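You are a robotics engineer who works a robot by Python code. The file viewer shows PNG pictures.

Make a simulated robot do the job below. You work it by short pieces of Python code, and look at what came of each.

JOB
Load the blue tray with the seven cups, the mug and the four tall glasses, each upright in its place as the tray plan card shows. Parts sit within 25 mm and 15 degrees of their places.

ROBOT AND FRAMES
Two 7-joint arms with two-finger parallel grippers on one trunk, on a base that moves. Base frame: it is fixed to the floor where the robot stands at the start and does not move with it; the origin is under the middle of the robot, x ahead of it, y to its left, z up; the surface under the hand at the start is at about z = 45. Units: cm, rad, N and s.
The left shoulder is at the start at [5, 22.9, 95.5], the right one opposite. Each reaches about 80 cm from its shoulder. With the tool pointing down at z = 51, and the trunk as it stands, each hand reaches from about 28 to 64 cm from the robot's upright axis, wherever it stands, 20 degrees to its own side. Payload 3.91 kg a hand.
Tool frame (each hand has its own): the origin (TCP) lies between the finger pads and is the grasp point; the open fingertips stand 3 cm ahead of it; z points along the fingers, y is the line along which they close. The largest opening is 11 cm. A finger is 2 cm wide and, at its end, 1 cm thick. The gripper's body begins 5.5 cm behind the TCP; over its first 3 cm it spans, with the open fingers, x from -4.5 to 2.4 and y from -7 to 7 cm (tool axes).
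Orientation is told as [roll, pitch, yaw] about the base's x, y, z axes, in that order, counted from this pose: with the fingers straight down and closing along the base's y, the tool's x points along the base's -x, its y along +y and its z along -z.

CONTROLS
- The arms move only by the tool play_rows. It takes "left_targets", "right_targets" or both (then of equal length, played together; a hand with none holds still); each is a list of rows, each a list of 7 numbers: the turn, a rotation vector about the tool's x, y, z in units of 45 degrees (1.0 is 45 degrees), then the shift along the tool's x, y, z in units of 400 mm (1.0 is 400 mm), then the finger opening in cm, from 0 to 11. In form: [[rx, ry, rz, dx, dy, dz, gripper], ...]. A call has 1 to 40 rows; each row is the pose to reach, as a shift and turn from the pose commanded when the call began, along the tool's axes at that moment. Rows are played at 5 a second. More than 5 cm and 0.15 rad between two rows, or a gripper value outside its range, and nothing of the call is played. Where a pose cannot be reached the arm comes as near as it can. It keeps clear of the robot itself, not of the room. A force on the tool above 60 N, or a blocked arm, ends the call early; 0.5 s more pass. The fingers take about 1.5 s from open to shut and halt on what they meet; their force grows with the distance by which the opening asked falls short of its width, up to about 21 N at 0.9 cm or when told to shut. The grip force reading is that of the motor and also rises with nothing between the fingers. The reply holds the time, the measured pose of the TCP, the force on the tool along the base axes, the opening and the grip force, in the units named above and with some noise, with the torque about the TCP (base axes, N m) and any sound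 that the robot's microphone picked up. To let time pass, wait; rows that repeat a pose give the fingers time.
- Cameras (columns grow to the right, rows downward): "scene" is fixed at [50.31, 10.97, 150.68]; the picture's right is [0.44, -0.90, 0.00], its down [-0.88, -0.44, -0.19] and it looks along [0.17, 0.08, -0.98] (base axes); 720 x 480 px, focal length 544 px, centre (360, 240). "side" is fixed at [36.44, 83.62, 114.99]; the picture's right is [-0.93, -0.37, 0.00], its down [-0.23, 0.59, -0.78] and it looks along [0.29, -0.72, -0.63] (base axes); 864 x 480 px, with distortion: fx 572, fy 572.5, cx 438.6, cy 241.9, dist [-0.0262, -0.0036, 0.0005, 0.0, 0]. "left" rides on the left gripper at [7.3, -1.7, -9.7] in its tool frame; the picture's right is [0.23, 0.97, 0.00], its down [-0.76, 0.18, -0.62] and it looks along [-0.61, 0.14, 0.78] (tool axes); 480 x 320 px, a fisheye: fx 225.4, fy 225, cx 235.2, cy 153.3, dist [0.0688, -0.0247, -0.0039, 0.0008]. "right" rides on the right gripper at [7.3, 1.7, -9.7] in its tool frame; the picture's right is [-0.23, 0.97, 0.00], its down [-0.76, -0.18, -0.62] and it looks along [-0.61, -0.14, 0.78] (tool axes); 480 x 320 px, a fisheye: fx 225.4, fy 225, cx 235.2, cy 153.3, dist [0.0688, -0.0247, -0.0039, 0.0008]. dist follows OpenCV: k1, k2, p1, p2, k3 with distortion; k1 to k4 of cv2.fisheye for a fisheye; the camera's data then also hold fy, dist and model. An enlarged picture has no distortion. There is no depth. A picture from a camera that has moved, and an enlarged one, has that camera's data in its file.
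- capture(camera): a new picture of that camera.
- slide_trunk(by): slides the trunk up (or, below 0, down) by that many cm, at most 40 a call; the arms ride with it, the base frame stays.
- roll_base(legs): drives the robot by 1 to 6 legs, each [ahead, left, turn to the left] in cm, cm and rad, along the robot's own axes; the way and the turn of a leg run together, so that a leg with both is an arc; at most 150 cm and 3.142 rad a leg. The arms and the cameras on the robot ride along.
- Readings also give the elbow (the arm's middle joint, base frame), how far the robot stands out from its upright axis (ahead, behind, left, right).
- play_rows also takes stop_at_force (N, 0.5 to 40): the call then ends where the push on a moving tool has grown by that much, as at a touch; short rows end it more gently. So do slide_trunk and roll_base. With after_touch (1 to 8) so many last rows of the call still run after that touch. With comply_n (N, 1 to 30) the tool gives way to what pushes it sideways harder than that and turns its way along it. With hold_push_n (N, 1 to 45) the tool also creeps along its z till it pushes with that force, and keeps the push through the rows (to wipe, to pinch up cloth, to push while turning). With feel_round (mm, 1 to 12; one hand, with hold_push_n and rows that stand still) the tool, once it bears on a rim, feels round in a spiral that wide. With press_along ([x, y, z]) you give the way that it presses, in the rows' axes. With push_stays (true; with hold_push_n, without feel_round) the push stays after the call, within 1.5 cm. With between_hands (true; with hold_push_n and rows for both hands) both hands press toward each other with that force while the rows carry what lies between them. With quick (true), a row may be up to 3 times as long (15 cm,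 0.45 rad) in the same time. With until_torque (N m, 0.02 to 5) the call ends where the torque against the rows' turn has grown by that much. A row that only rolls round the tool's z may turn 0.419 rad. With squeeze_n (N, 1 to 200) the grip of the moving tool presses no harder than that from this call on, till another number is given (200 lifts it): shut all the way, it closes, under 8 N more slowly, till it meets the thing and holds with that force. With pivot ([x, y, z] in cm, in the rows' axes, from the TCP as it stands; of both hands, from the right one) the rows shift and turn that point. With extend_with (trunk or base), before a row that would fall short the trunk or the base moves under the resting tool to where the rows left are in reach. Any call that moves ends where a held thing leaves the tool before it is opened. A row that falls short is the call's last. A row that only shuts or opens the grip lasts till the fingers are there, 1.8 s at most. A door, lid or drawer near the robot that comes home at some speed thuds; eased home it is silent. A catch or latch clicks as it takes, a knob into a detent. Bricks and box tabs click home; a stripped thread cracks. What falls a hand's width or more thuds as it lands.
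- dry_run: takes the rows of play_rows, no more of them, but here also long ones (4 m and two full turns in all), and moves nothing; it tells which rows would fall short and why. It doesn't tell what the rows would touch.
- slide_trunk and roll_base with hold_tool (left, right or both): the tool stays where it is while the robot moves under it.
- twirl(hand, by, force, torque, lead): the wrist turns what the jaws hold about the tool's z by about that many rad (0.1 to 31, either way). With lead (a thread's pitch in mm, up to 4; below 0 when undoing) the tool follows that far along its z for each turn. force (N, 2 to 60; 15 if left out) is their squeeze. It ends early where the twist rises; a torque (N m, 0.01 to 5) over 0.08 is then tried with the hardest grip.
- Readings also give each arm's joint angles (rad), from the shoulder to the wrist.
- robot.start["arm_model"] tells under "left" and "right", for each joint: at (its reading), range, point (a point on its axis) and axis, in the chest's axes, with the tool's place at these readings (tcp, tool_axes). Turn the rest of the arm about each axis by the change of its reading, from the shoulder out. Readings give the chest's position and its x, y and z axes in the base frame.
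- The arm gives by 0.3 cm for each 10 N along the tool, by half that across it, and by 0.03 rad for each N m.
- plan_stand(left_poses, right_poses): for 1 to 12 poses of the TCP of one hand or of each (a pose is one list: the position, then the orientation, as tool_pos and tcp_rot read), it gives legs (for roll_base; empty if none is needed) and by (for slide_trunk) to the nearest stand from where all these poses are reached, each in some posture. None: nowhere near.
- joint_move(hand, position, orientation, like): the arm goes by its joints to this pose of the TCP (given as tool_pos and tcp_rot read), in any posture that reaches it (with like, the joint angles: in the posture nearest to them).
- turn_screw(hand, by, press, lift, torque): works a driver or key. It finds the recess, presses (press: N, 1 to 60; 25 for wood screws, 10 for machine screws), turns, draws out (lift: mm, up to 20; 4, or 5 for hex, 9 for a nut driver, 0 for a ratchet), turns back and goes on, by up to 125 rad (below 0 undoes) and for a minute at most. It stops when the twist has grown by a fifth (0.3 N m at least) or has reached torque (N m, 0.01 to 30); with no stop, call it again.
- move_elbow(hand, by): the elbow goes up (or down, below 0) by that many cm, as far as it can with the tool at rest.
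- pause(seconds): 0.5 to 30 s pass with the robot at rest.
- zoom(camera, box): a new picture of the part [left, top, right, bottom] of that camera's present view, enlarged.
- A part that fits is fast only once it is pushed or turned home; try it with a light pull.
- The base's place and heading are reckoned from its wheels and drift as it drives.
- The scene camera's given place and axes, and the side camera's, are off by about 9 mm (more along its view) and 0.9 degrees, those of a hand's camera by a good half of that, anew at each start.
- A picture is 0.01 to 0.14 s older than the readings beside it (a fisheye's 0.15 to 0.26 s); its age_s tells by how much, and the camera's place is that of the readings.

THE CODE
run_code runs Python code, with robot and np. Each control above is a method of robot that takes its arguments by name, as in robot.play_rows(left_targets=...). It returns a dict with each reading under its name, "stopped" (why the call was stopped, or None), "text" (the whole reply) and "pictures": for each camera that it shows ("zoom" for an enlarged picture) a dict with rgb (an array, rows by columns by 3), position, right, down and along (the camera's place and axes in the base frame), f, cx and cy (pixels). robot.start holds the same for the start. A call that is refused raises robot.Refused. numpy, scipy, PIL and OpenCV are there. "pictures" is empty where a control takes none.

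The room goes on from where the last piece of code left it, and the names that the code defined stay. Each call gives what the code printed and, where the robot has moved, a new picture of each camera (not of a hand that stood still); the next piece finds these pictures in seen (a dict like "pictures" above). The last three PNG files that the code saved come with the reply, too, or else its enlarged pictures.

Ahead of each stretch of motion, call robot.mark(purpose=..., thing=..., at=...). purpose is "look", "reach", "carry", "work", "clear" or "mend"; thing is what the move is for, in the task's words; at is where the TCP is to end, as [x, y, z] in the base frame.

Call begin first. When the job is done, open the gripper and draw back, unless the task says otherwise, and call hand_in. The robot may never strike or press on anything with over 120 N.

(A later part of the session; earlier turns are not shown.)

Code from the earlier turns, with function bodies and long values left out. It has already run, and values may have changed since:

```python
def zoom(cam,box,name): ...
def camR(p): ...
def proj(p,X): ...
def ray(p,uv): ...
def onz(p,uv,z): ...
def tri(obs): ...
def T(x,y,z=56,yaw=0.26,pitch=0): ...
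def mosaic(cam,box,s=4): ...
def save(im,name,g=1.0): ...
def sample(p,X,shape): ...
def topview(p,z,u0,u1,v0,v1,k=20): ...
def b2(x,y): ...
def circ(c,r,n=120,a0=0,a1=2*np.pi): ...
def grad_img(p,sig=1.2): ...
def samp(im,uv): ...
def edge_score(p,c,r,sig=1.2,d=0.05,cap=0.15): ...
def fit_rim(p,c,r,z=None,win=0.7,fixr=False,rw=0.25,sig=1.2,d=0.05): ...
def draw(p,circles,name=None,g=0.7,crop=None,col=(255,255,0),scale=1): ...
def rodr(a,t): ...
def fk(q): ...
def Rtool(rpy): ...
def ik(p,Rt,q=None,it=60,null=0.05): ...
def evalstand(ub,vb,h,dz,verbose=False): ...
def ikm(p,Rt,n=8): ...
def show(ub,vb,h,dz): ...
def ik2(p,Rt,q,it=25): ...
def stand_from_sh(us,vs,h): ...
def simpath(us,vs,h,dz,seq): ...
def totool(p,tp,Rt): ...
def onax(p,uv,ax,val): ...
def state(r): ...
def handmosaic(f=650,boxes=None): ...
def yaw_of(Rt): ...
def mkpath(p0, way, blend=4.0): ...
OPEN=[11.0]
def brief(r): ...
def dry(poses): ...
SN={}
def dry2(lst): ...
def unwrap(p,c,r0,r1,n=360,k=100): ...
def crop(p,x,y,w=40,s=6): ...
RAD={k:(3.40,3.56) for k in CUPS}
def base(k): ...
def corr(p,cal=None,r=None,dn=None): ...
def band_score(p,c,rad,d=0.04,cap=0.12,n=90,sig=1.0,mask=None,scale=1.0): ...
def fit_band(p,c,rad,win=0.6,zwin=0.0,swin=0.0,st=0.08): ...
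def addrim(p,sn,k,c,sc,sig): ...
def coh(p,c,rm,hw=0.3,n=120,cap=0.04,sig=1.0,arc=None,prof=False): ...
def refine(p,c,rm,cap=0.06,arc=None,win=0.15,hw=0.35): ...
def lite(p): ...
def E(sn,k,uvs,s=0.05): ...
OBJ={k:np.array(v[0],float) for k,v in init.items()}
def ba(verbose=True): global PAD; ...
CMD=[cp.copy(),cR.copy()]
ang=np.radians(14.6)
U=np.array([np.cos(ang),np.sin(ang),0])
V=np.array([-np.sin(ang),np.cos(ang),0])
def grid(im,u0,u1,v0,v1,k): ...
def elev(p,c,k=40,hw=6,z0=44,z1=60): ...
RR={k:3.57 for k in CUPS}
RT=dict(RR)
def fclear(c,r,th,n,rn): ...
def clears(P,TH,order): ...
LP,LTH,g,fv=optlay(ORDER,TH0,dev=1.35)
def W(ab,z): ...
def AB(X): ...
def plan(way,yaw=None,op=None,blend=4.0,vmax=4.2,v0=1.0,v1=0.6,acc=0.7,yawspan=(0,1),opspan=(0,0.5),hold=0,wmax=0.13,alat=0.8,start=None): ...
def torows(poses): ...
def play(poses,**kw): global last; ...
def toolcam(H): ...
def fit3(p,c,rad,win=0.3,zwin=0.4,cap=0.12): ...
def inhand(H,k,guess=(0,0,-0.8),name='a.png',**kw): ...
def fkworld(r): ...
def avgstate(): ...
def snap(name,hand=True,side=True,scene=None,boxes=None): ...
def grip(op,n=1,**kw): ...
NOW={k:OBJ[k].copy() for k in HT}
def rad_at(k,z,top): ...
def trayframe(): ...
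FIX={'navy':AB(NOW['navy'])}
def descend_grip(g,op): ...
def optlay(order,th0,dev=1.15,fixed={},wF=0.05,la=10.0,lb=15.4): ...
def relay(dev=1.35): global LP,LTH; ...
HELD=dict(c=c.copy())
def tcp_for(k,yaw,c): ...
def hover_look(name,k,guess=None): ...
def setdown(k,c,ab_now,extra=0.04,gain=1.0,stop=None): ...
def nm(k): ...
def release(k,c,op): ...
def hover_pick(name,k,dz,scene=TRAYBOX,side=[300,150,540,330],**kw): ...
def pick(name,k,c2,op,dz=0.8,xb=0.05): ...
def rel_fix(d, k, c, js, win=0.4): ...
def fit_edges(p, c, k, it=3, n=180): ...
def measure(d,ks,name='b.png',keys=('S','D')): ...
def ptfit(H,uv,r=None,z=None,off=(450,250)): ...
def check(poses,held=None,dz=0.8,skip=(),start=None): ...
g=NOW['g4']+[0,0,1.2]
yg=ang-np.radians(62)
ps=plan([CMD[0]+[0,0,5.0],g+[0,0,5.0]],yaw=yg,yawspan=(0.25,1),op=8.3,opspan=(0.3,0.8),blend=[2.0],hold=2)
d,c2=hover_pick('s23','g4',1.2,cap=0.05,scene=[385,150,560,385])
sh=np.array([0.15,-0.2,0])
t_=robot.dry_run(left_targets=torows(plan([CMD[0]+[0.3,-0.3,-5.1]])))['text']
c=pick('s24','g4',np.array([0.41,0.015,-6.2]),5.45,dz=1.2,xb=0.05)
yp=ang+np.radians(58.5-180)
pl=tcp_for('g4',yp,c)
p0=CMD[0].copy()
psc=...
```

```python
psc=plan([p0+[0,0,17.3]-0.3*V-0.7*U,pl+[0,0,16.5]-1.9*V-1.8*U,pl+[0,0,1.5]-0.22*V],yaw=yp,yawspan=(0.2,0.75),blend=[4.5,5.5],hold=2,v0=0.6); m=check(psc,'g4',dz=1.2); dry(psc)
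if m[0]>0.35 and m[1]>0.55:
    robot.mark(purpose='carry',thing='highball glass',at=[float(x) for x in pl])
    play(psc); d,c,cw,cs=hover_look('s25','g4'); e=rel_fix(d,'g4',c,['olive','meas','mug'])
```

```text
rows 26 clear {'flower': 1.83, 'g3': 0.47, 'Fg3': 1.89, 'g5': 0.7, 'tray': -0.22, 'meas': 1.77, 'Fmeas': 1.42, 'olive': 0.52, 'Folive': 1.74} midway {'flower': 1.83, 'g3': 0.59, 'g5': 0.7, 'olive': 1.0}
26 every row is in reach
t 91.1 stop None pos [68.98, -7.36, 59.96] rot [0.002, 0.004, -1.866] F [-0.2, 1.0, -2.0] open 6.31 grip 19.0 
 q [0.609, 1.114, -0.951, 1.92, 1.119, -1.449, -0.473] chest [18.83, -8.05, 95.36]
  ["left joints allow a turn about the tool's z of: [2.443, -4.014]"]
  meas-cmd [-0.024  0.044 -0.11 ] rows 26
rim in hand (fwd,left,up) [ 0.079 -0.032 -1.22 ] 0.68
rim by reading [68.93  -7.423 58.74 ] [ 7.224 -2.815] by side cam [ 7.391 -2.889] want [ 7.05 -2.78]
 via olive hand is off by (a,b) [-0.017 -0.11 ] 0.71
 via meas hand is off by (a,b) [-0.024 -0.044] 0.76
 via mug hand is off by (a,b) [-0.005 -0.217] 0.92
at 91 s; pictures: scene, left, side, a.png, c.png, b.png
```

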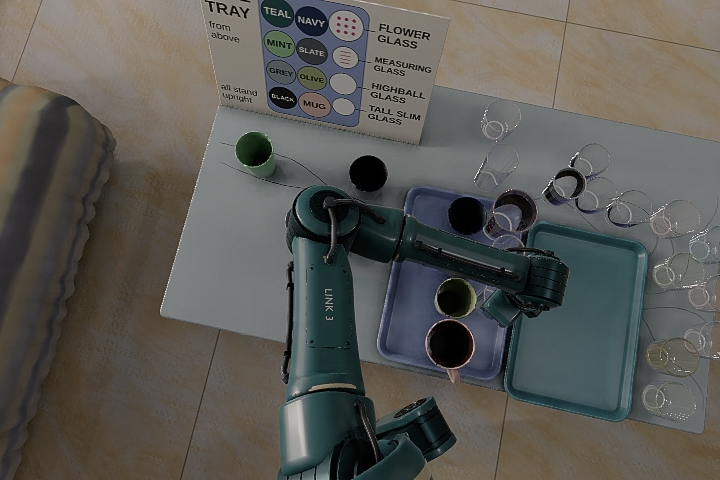

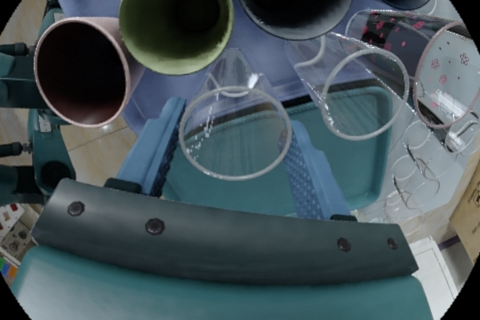

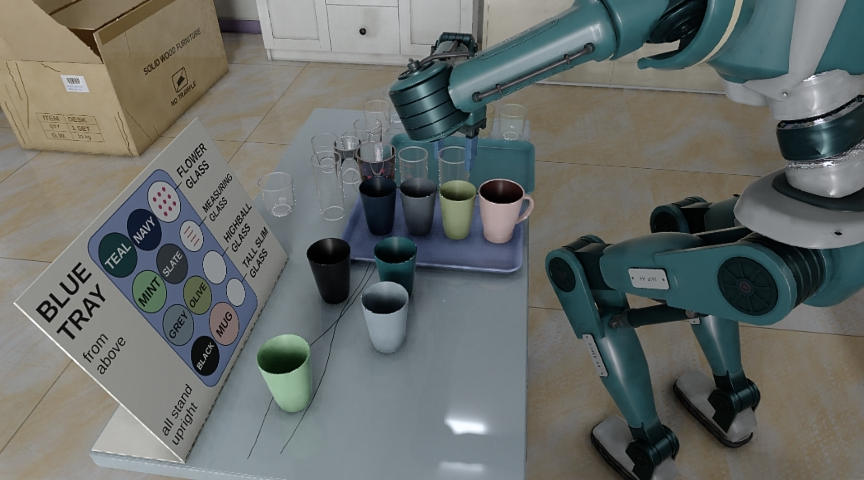

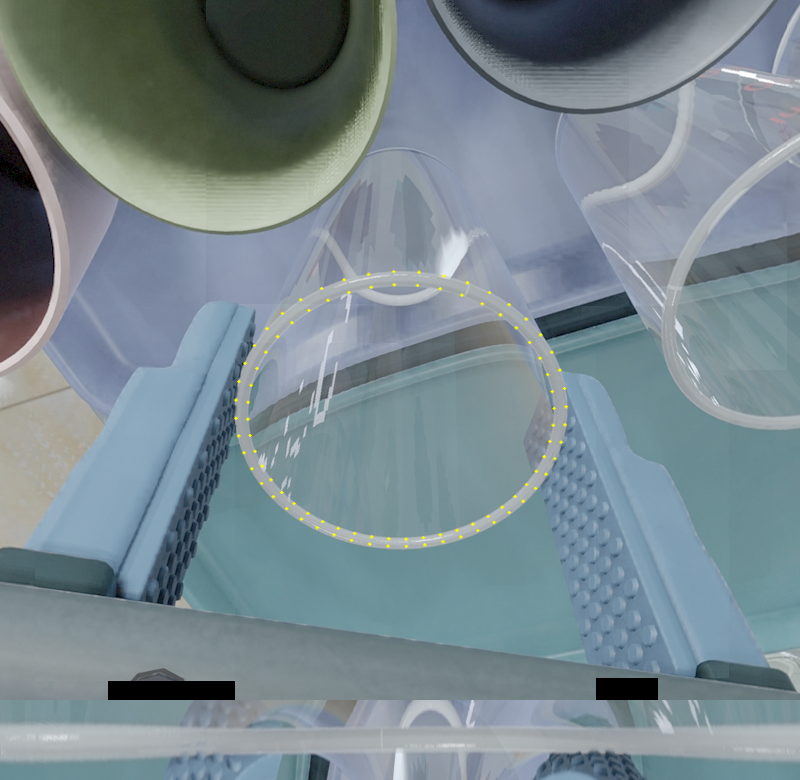

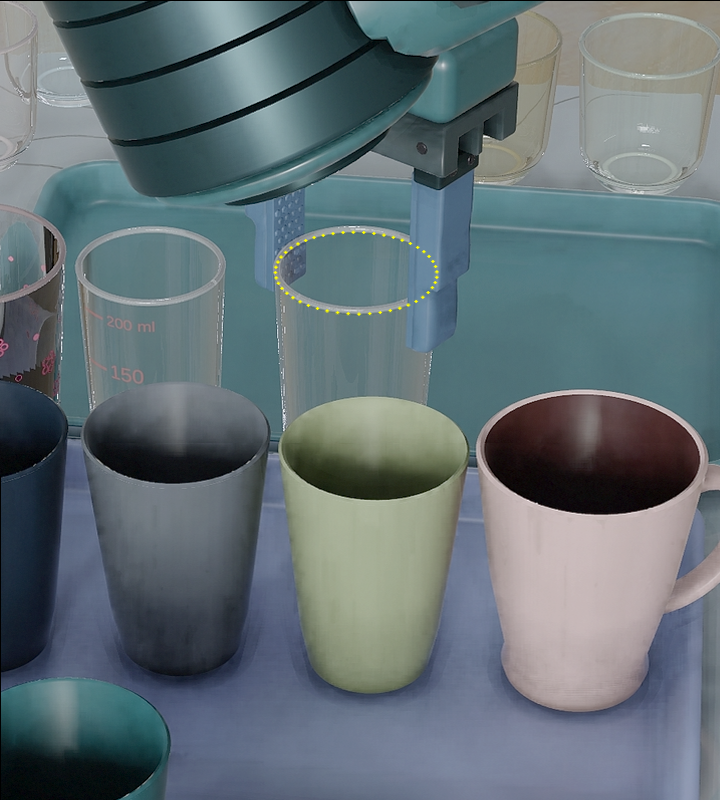

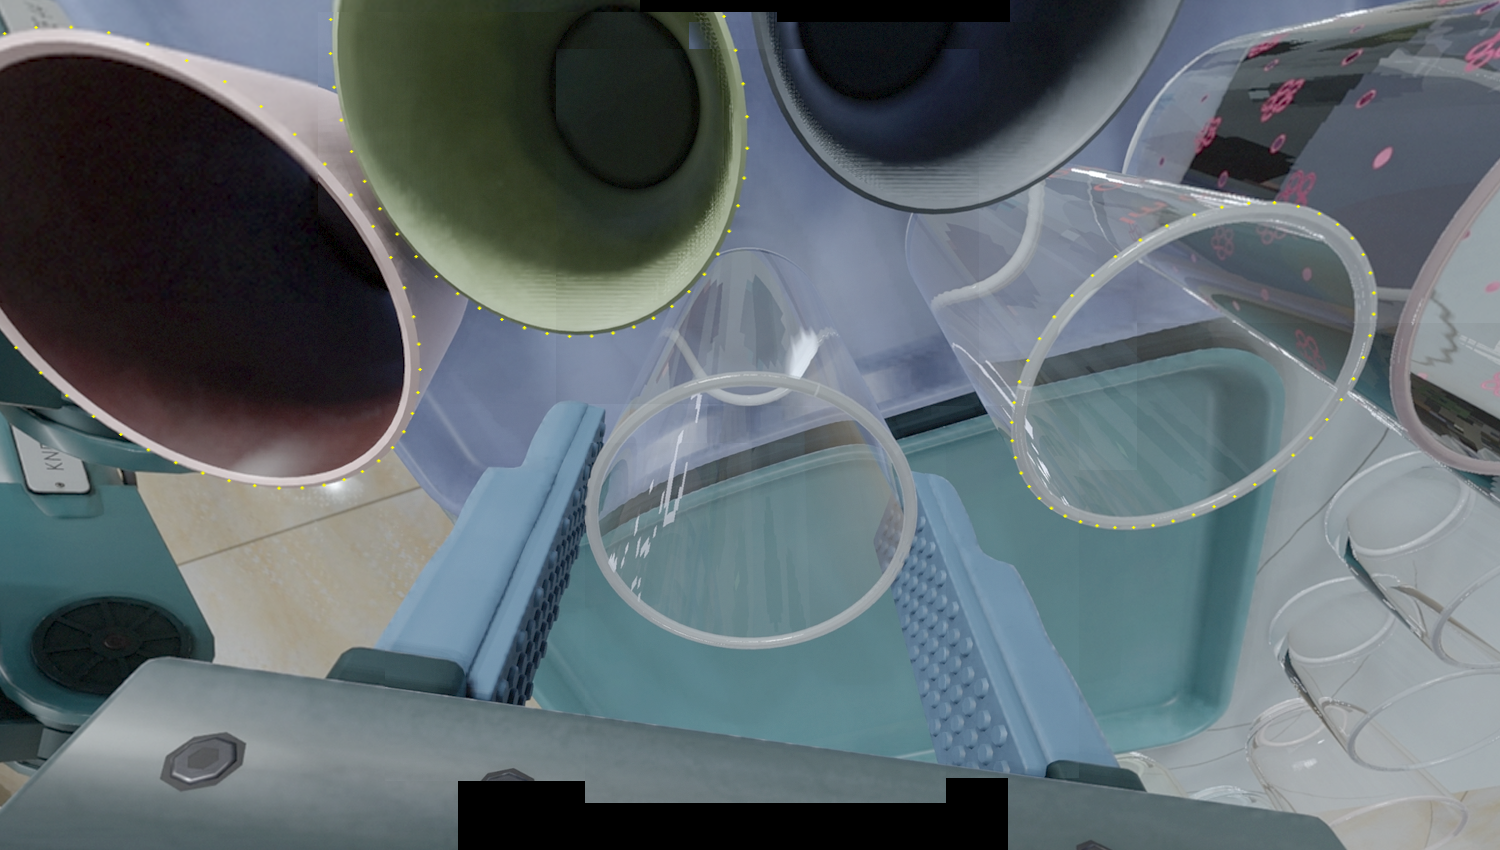

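```python
setdown('g4',c,(7.21,-2.90),extra=0.12,gain=0.7)
```

```text
t 92.4 stop None pos [69.06, -7.09, 58.49] rot [0.0, 0.006, -1.866] F [0.5, 0.1, -0.4] open 6.31 grip 18.5 
 q [0.588, 1.101, -0.963, 1.888, 1.096, -1.415, -0.485] chest [18.82, -8.04, 95.36]
  ["left joints allow a turn about the tool's z of: [2.443, -4.189]"]
  meas-cmd [ 0.003  0.185 -0.07 ] rows 6
rim by reading [ 6.98 -2.67] 57.2696956537564
at 92 s; pictures: scene, left, side
```

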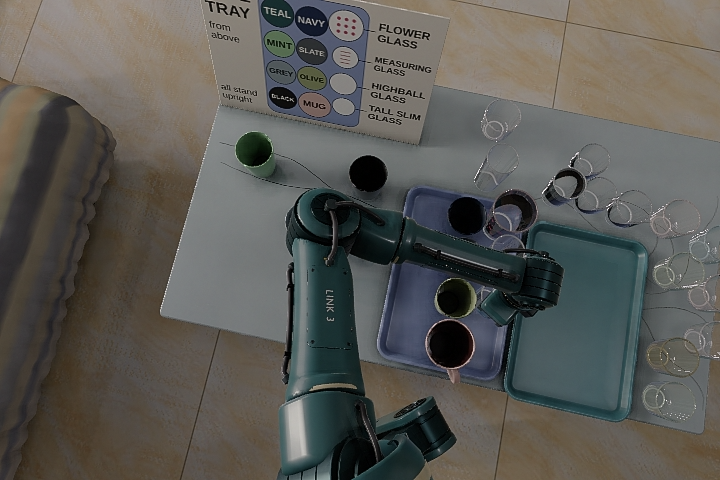

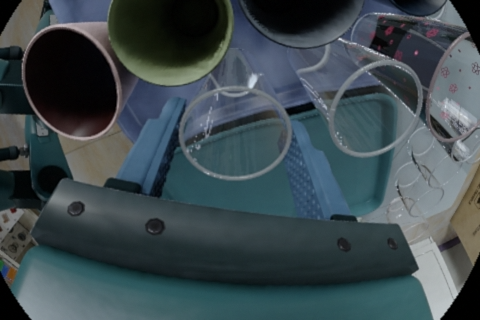

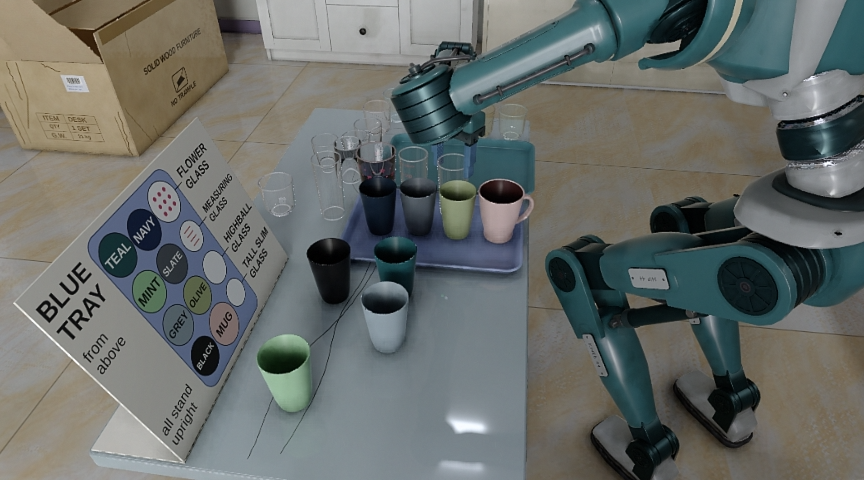

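```python
release('g4',c,7.2)
g=NOW['g3']+[0,0,0.8]; yg=ang-np.radians(108)
ps=plan([CMD[0]+[0,0,6.2],g+[0,0,4.6]],yaw=yg,yawspan=(0.25,1),op=7.9,opspan=(0.3,0.8),blend=[2.2],hold=2,v0=0.7); m=check(ps); dry(ps)
check(ps+plan([g],start=ps[-1]))
robot.mark(purpose='reach',thing='tall slim glass',at=[float(x) for x in g])
play(ps)
RAD['g3']=(2.70,2.93)
d,c2=hover_pick('s26','g3',0.8,cap=0.05,scene=[385,150,560,385]); measure(d,['olive','meas','g4','mug'])
```

```text
t 93.0 stop None pos [69.06, -7.1, 58.49] rot [0.0, 0.006, -1.866] F [0.8, -0.1, -0.7] open 7.22 grip 0.0 
 q [0.588, 1.1, -0.963, 1.888, 1.096, -1.415, -0.485] chest [18.83, -8.05, 95.36]
  ["left joints allow a turn about the tool's z of: [2.443, -4.189]"]
  meas-cmd [ 0.003  0.175 -0.07 ] rows 1
rows 16 clear {'Folive': 0.55, 'Fmeas': 0.56, 'Fg4': 0.31} midway {}
16 every row is in reach
rows 20 clear {'Folive': 0.55, 'Fmeas': 0.56, 'Fg4': 0.31, 'Fflower': 1.73, 'Fg3': 0.99} midway {}
t 96.3 stop None pos [91.42, 2.3, 63.85] rot [0.0, 0.001, -1.635] F [0.9, 0.3, 0.0] open 7.89 grip 0.1 
 q [0.918, 0.986, -0.845, 0.958, 1.199, -1.501, -1.093] chest [18.92, -7.98, 95.77]
  ["left joints allow a turn about the tool's z of: [1.92, -4.189]"]
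  meas-cmd [-0.272  0.099 -0.051] rows 16
rim in hand (fwd,left,up) [ 0.084  0.171 -5.571] 0.77
expected [ 0.044  0.139 -5.375] at known height [-0.011  0.146 -5.375] world [91.703  2.254 58.501] map [91.692  2.201 58.501]
olive [array([ 0.01, -4.3 ]), array([ 0.24, -4.33])] want [ 0.11 -4.32]
meas [array([6.94, 5.13]), array([7.05, 5.1 ])] want [6.93 5.11]
g4 [array([ 6.94, -2.75]), array([ 7.17, -2.8 ])] want [ 7.05 -2.78]
mug [array([  0.38, -12.39]), array([  0.53, -12.43])] want [  0.38 -12.4 ]
at 96 s; pictures: scene, left, side, a.png, b.png
```

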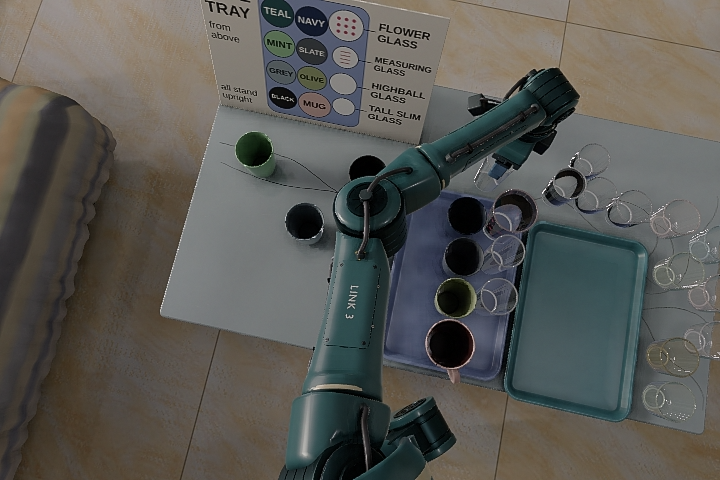

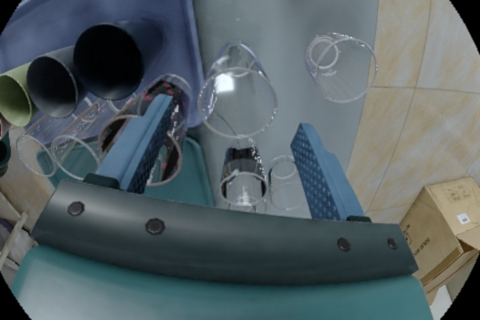

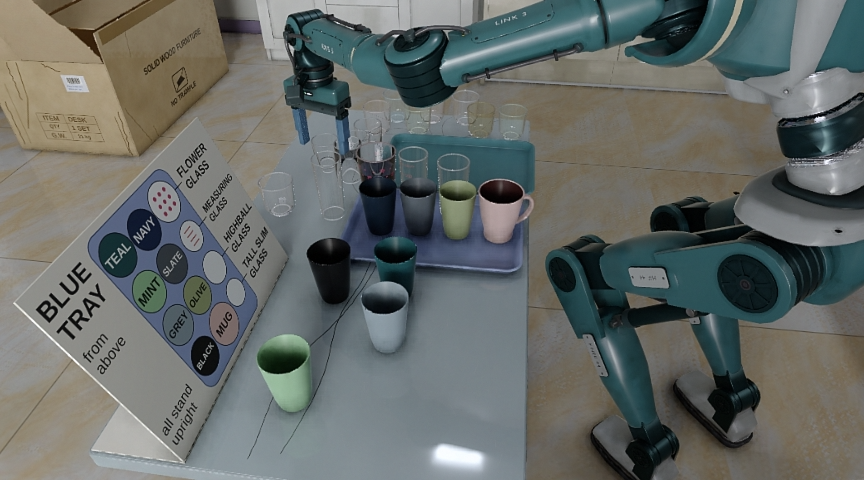

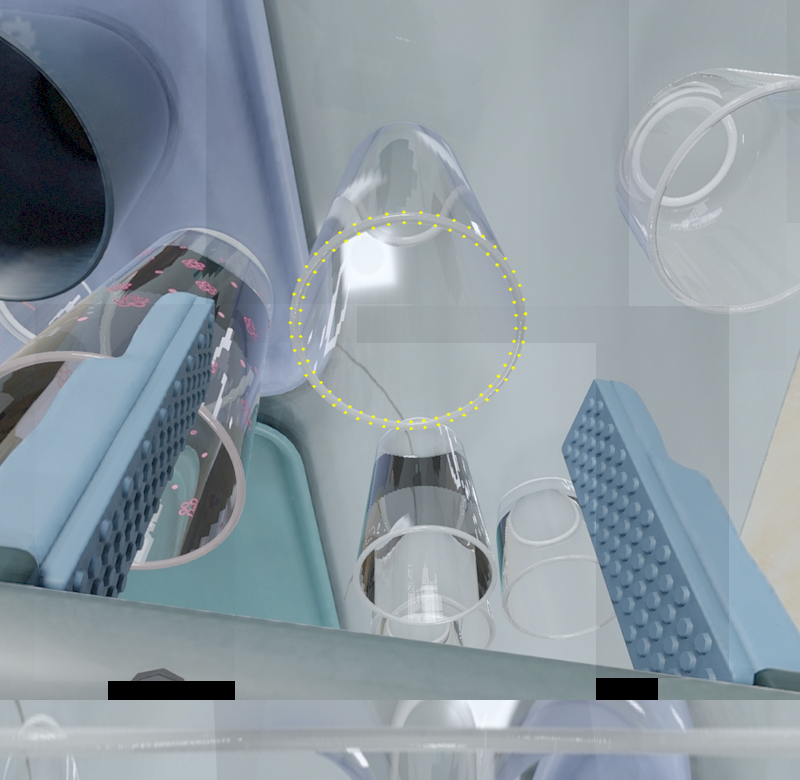

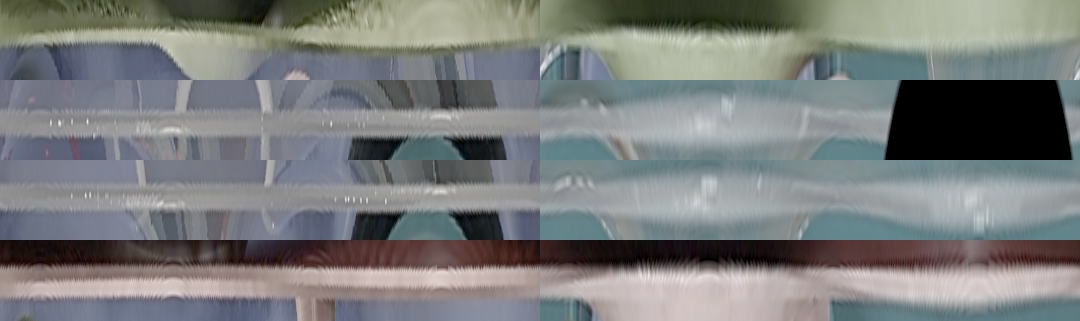

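```python
FIX['g4']=np.array([6.95,-2.77]); NOW['g4']=W(FIX['g4'],57.33)
c=pick('s27','g3',np.array([0.02,0.13,-5.43]),4.8,dz=0.8,xb=0.03); RR['g3']=2.85; relay()
RT['g3']=2.9
yp=ang-np.radians(25); pl=tcp_for('g3',yp,c); print(pl)
p0=CMD[0].copy()
psc=plan([p0+[0,0,16.5],pl+[0,0,14.5]-2.0*V+1.0*U-2.5*U,pl+[0,0,1.5]-0.15*V],yaw=yp,yawspan=(0.1,0.75),blend=[6,5],hold=2,v0=0.7); m=check(psc,'g3'); dry(psc)
```

```text
t 98.6 stop None pos [91.87, 2.26, 59.16] rot [0.0, 0.003, -1.635] F [-0.8, 1.4, 1.5] open 5.75 grip 19.2 
 q [0.885, 0.909, -0.852, 0.826, 1.176, -1.403, -1.148] chest [18.92, -7.98, 95.77]
  ["left joints allow a turn about the tool's z of: [1.745, -4.189]"]
  meas-cmd [ 0.001  0.06  -0.111] rows 6
rim in hand (fwd,left,up) [ 0.029 -0.029 -0.907] 0.8
navy [-0.6  10.67] dev 1.04 0 fixed
slate [0.19 3.17] dev 0.95 0 fixed
olive [ 0.11 -4.32] dev 0.73 0 fixed
mug [  0.38 -12.4 ] dev 0.36 0 fixed
flower [ 7.06 12.48] dev 0.23 0 fixed
meas [6.93 5.11] dev 0.98 0 fixed
g4 [ 6.95 -2.77] dev 0.81 57 fixed
g3 [ 7.4  -9.53] dev 1.15 0 
black [ -7.58 -10.53] dev 1.33 90 
grey [-7.58 -2.85] dev 0.9 39 
mint [-7.58  4.84] dev 0.56 40 
teal [-7.58 12.98] dev 0.7 40 
{'g3-mug': 0.46, 'g3-g4': 0.62, 'black-mug': 0.34, 'grey-olive': 0.69, 'grey-black': 0.54, 'Fmint-navy': 0.56, 'mint-grey': 0.55, 'teal-navy': 0.21}
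[62.452 -9.252 59.707]
rows 27 clear {'flower': 1.66, 'tray': -0.19, 'meas': 1.73, 'g4': 0.7, 'Fg4': 1.86, 'mug': 0.53} midway {'flower': 1.66, 'meas': 1.73, 'g4': 1.26, 'mug': 1.04}
27 every row is in reach
at 99 s; pictures: scene, left, side, a.png
```

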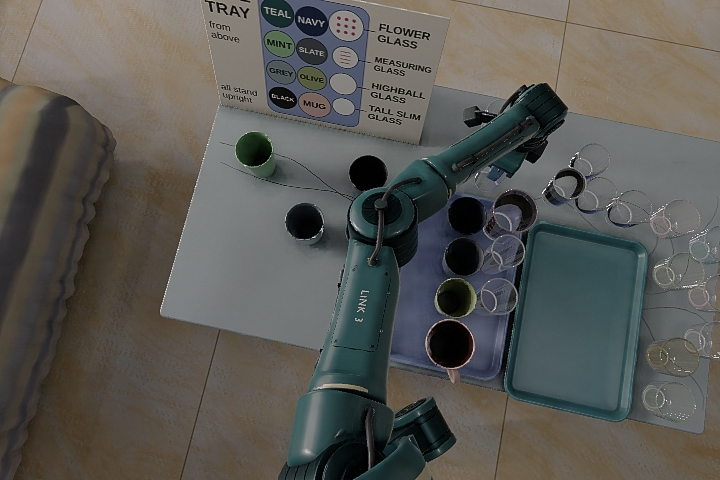

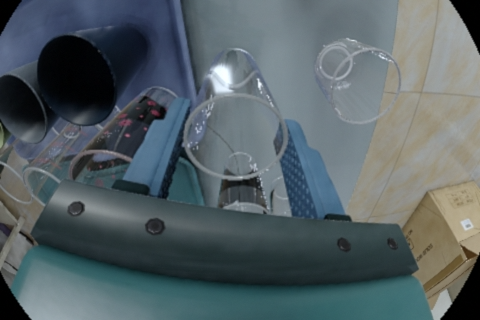

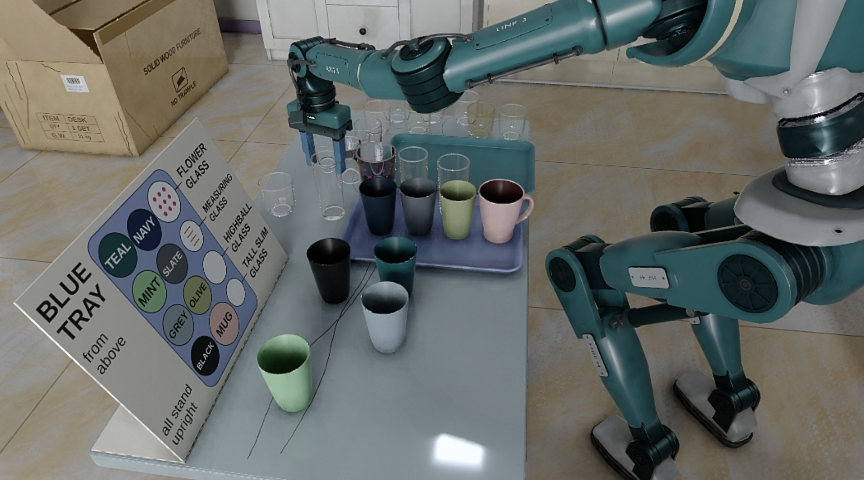

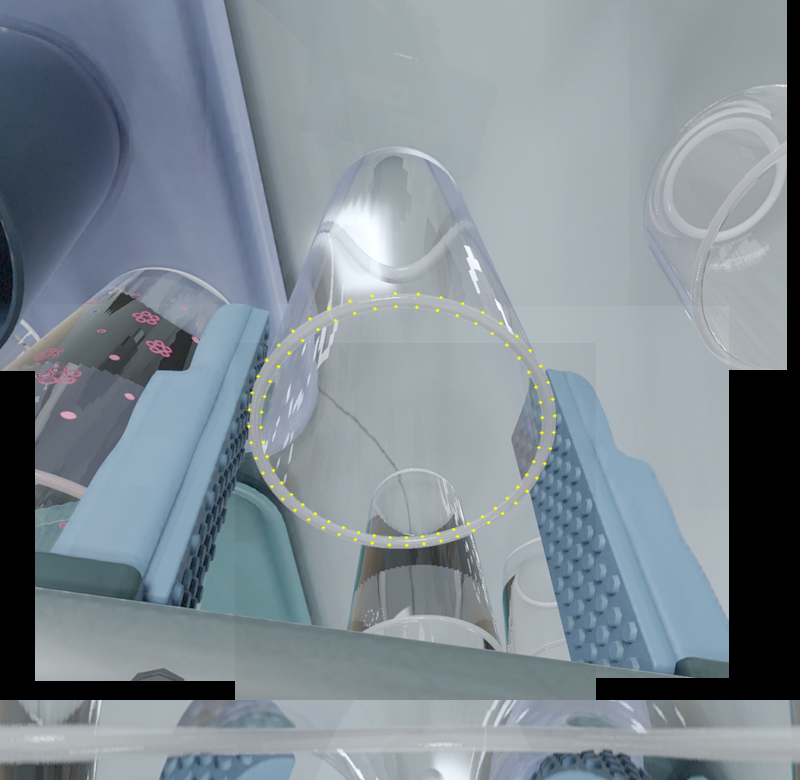

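```python
LP['g3']=np.array([7.35,-9.45]); RAD['g3']=(2.67,2.90); HELD['c']=np.array([0.0,-0.04,-0.8])
pl=tcp_for('g3',yp,np.array([0.0,-0.04,-0.7]))
psc=plan([p0+[0,0,16.5],pl+[0,0,14.7]-2.0*V-1.5*U,pl+[0,0,1.5]-0.15*V],yaw=yp,yawspan=(0.1,0.75),blend=[6,5],hold=2,v0=0.7); m=check(psc,'g3')
robot.mark(purpose='carry',thing='tall slim glass',at=[float(x) for x in pl])
play(psc); d,c,cw,cs=hover_look('s28','g3'); e=rel_fix(d,'g3',c,['mug','g4','olive'])
```

```text
rows 27 clear {'flower': 1.65, 'tray': -0.17, 'meas': 1.73, 'g4': 0.58, 'Fg4': 1.71, 'mug': 0.53} midway {'flower': 1.65, 'meas': 1.73, 'g4': 1.15, 'mug': 1.02}
t 104.1 stop None pos [62.66, -9.25, 60.85] rot [0.001, 0.001, -0.184] F [-0.9, -0.2, -1.3] open 5.75 grip 19.0 
 q [0.578, 1.07, -0.974, 2.103, 1.049, -1.518, 1.408] chest [18.99, -8.06, 95.69]
  ["left joints allow a turn about the tool's z of: [4.538, -1.92]"]
  meas-cmd [ 0.073  0.073 -0.15 ] rows 27
rim in hand (fwd,left,up) [-0.018 -0.048 -0.823] 0.64
rim by reading [62.633 -9.293 60.027] [ 7.447 -9.38 ] by side cam [ 7.696 -9.319] want [ 7.35 -9.45]
 via mug hand is off by (a,b) [-0.276  0.121] 0.92
 via g4 hand is off by (a,b) [-0.193  0.164] 0.49
 via olive hand is off by (a,b) [-0.265  0.202] 0.67
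at 104 s; pictures: scene, left, side, a.png, c.png, b.png
```

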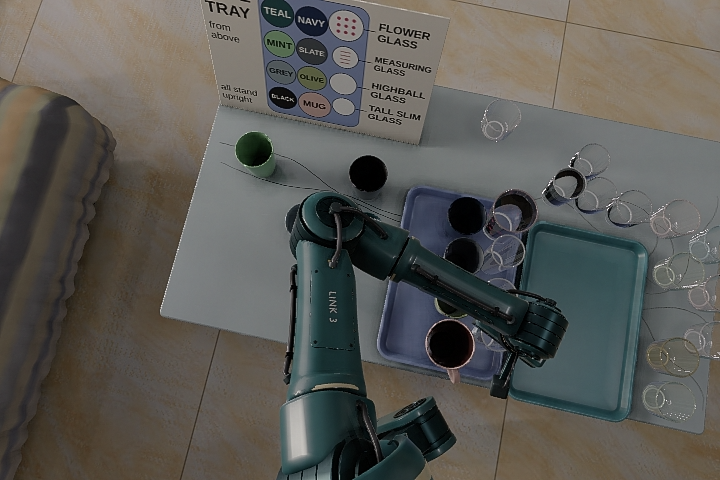

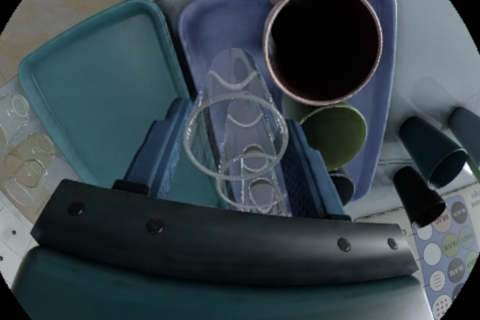

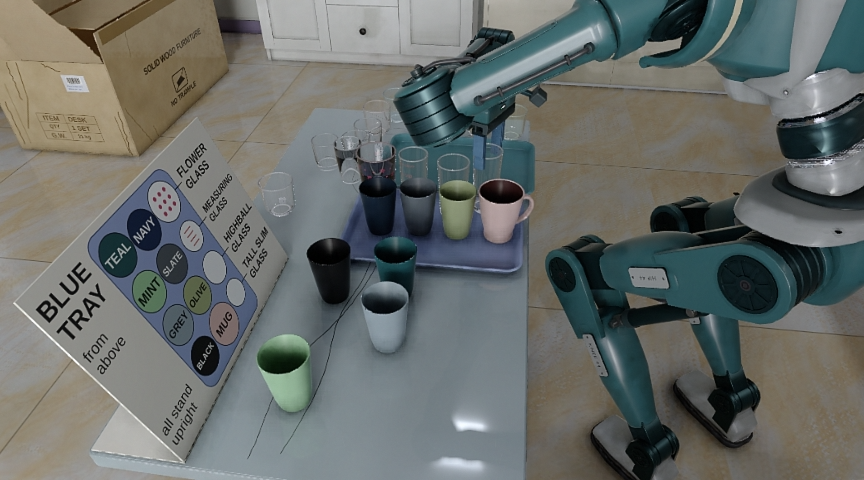

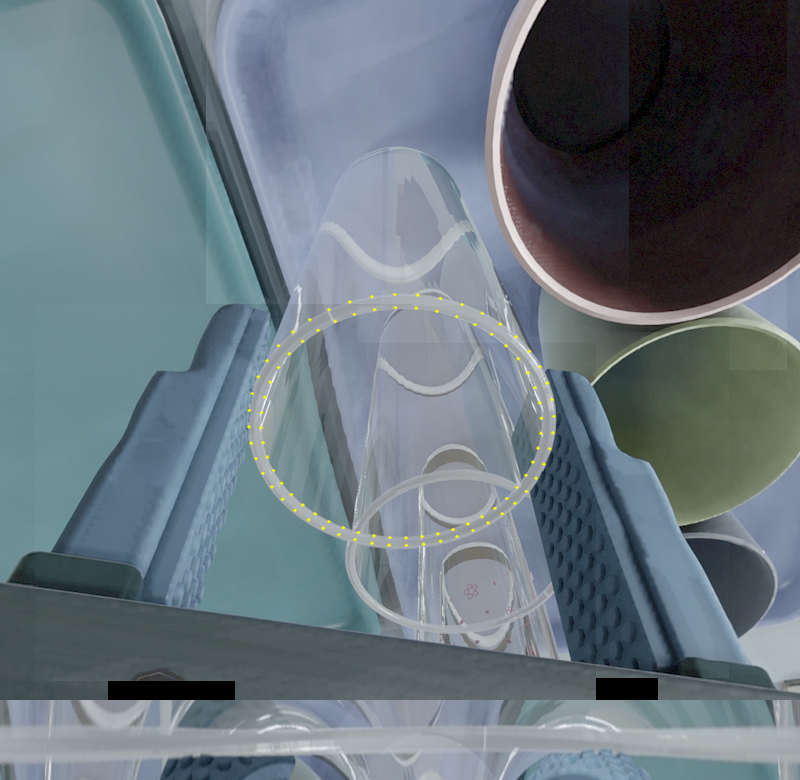

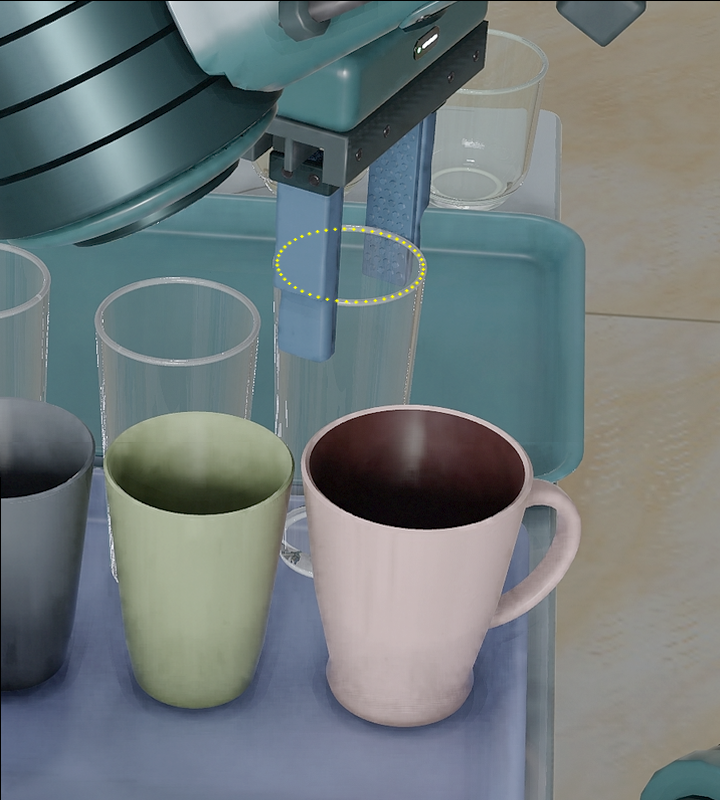

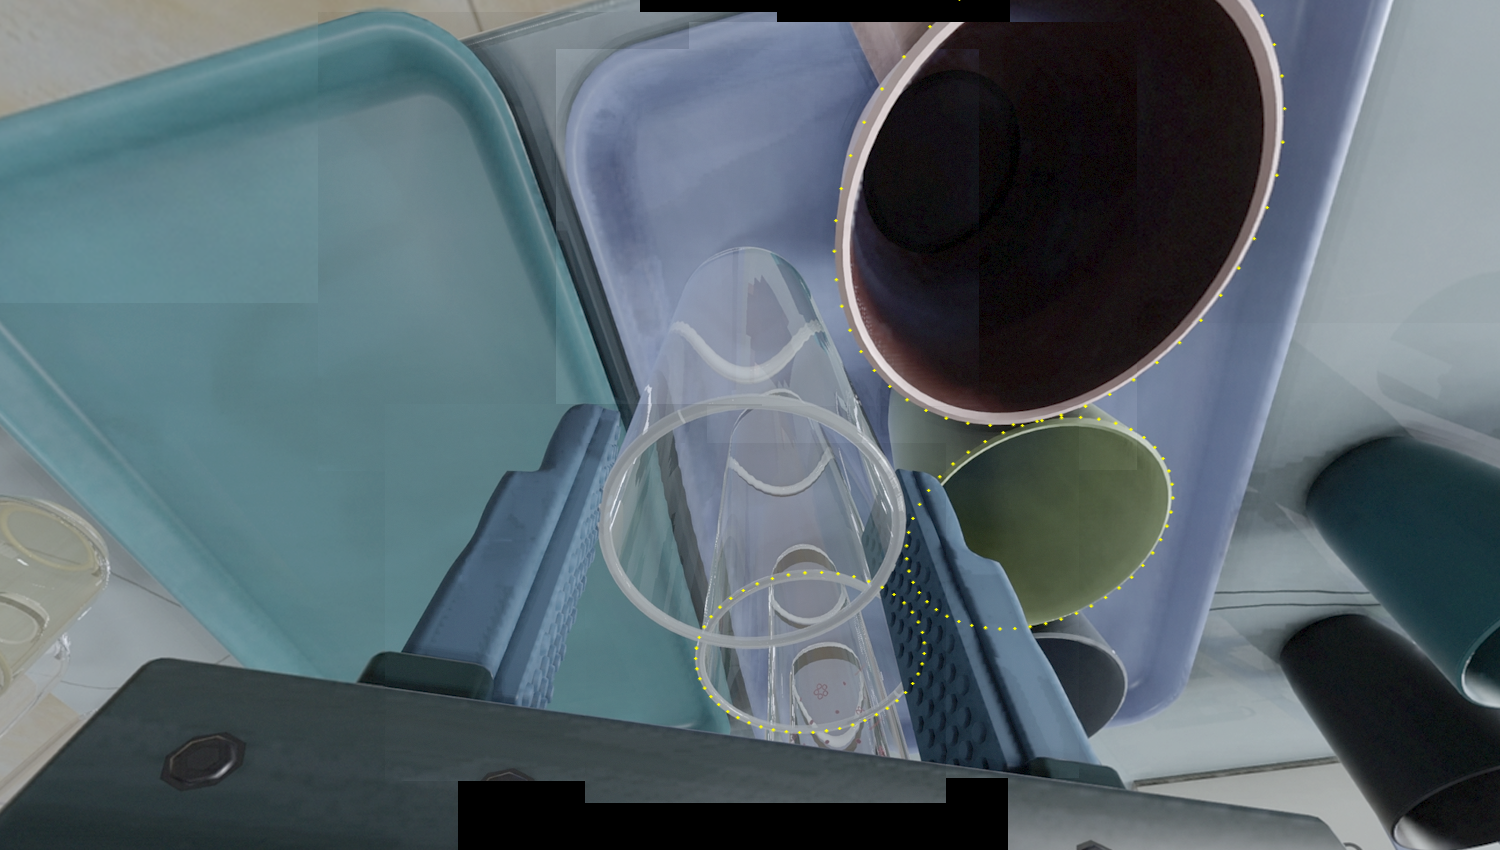

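```python
c[2]=-0.72
setdown('g3',c,(7.24,-9.29),extra=0.1,gain=0.9)
```

```text
t 105.4 stop None pos [62.35, -9.25, 59.65] rot [0.002, 0.001, -0.183] F [-0.4, 0.1, -1.1] open 5.75 grip 19.4 
 q [0.559, 1.049, -0.99, 2.082, 1.016, -1.497, 1.41] chest [18.99, -8.06, 95.69]
  ["left joints allow a turn about the tool's z of: [4.538, -2.094]"]
  meas-cmd [-0.122  0.205  0.08 ] rows 6
rim by reading [ 7.368 -9.68 ] 58.92992270402019
at 105 s; pictures: scene, left, side
```

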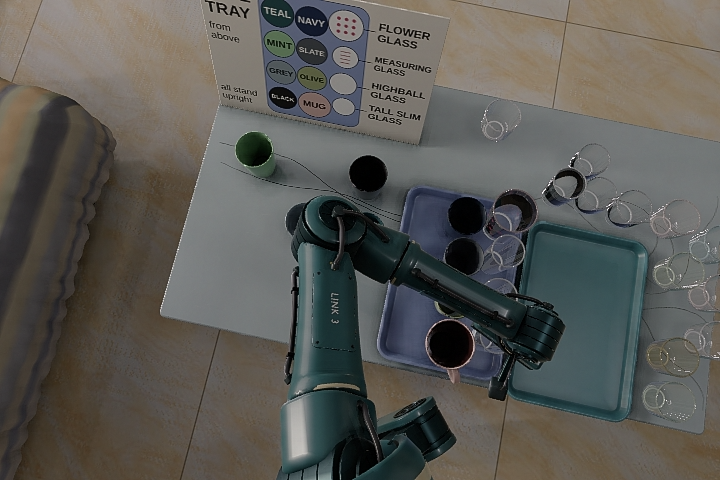

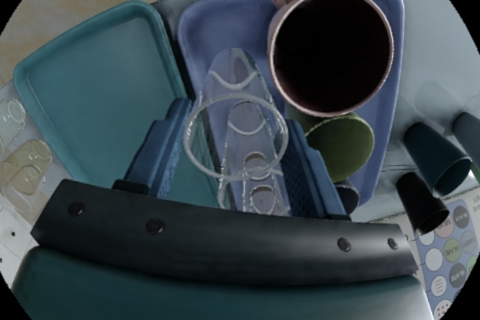

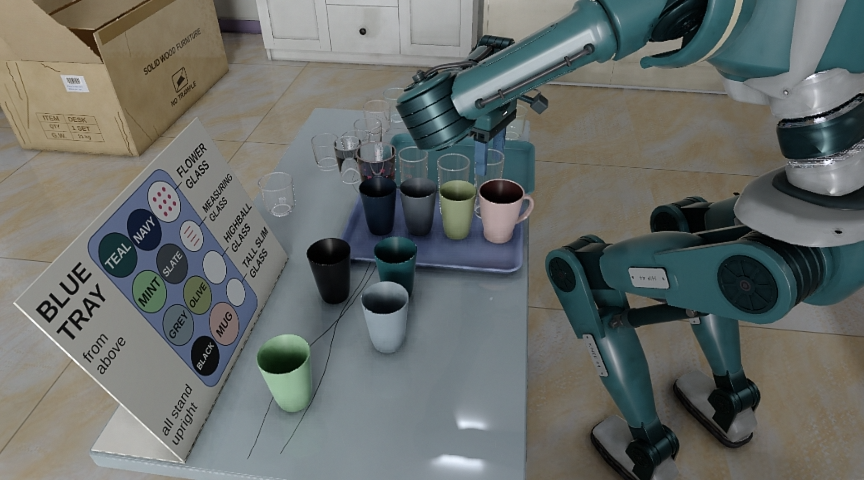

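```python
t_=CMD[0]+[0,0,-0.27]
play([(t_,yaw_of(CMD[1]),OPEN[0])]*2)
```

```text
t 105.9 stop None pos [62.36, -9.28, 59.6] rot [0.002, 0.001, -0.183] F [0.7, -0.3, 3.8] open 5.75 grip 20.0 
 q [0.559, 1.047, -0.99, 2.079, 1.012, -1.497, 1.41] chest [18.96, -8.06, 95.71]
  ["left joints allow a turn about the tool's z of: [4.538, -2.094]"]
  meas-cmd [-0.112  0.175  0.3  ] rows 2
at 106 s; pictures: scene, side
```

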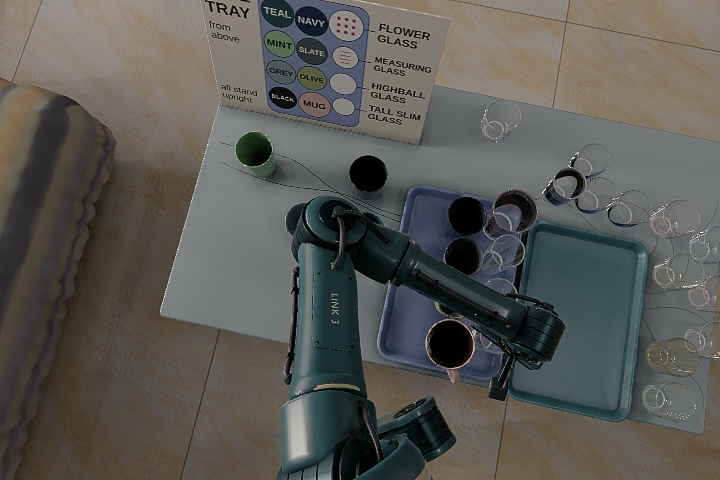

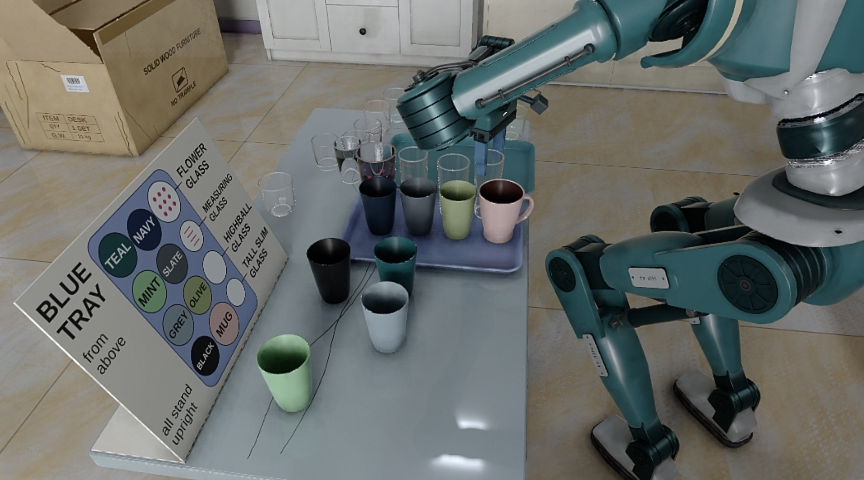

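```python
release('g3',c,6.7)
g=NOW['black']+[0,0,0.8]; yg=ang-np.radians(90)
ps=plan([CMD[0]+[0,0,5.2],W((-8,6),63.6),g+[0,0,4.4]],yaw=yg,yawspan=(0.15,0.9),op=9.3,opspan=(0.2,0.7),blend=[2.2,8],hold=2,v0=0.7); m=check(ps); dry(ps)
check(ps+plan([g],start=ps[-1]))
robot.mark(purpose='reach',thing='black cup',at=[float(x) for x in g])
play(ps)
d,c2=hover_pick('s29','black',0.8,scene=[385,150,560,385],side=[300,120,540,330]); measure(d,['olive','g4','g3','mug'])
```

```text
t 106.9 stop None pos [62.37, -9.28, 59.6] rot [0.002, 0.001, -0.183] F [0.6, -0.5, 0.0] open 6.73 grip 0.0 
 q [0.559, 1.047, -0.99, 2.079, 1.014, -1.499, 1.41] chest [18.98, -8.06, 95.69]
  ["left joints allow a turn about the tool's z of: [4.538, -2.094]"]
  meas-cmd [-0.102  0.175  0.3  ] rows 1
rows 20 clear {'Folive': 1.23, 'Fmug': 0.6, 'Fg3': 0.34, 'Fg4': 1.7} midway {}
20 every row is in reach
rows 24 clear {'Folive': 1.23, 'Fmug': 0.6, 'Fg3': 0.34, 'Fg4': 1.7, 'Fteal': 1.45, 'Fblack': 1.07} midway {}
t 111.3 stop None pos [79.21, 23.24, 60.37] rot [0.0, -0.003, -1.318] F [-0.3, 0.6, -0.4] open 9.26 grip 0.0 
 q [0.367, 1.702, -1.091, 1.464, 1.824, -0.874, -0.925] chest [18.98, -8.06, 95.69]
  ["left joints allow a turn about the tool's z of: [2.094, -3.84]"]
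  meas-cmd [-0.03   0.152  0.027] rows 20
rim in hand (fwd,left,up) [ 0.023  0.14  -5.137] 0.7
expected [ 0.069 -0.005 -5.214] at known height [ 0.061  0.15  -5.214] world [79.388 23.135 55.142] map [79.24  23.088 55.143]
olive [array([ 0.01, -4.3 ]), array([ 0.25, -4.35])] want [ 0.11 -4.32]
g4 [array([ 6.95, -2.75]), array([ 7.24, -2.79])] want [ 6.95 -2.77]
g3 [array([ 7.41, -9.6 ]), array([ 7.56, -9.67])] want [ 7.35 -9.45]
mug [array([  0.38, -12.39]), array([  0.53, -12.43])] want [  0.38 -12.4 ]
at 111 s; pictures: scene, left, side, a.png, b.png
```

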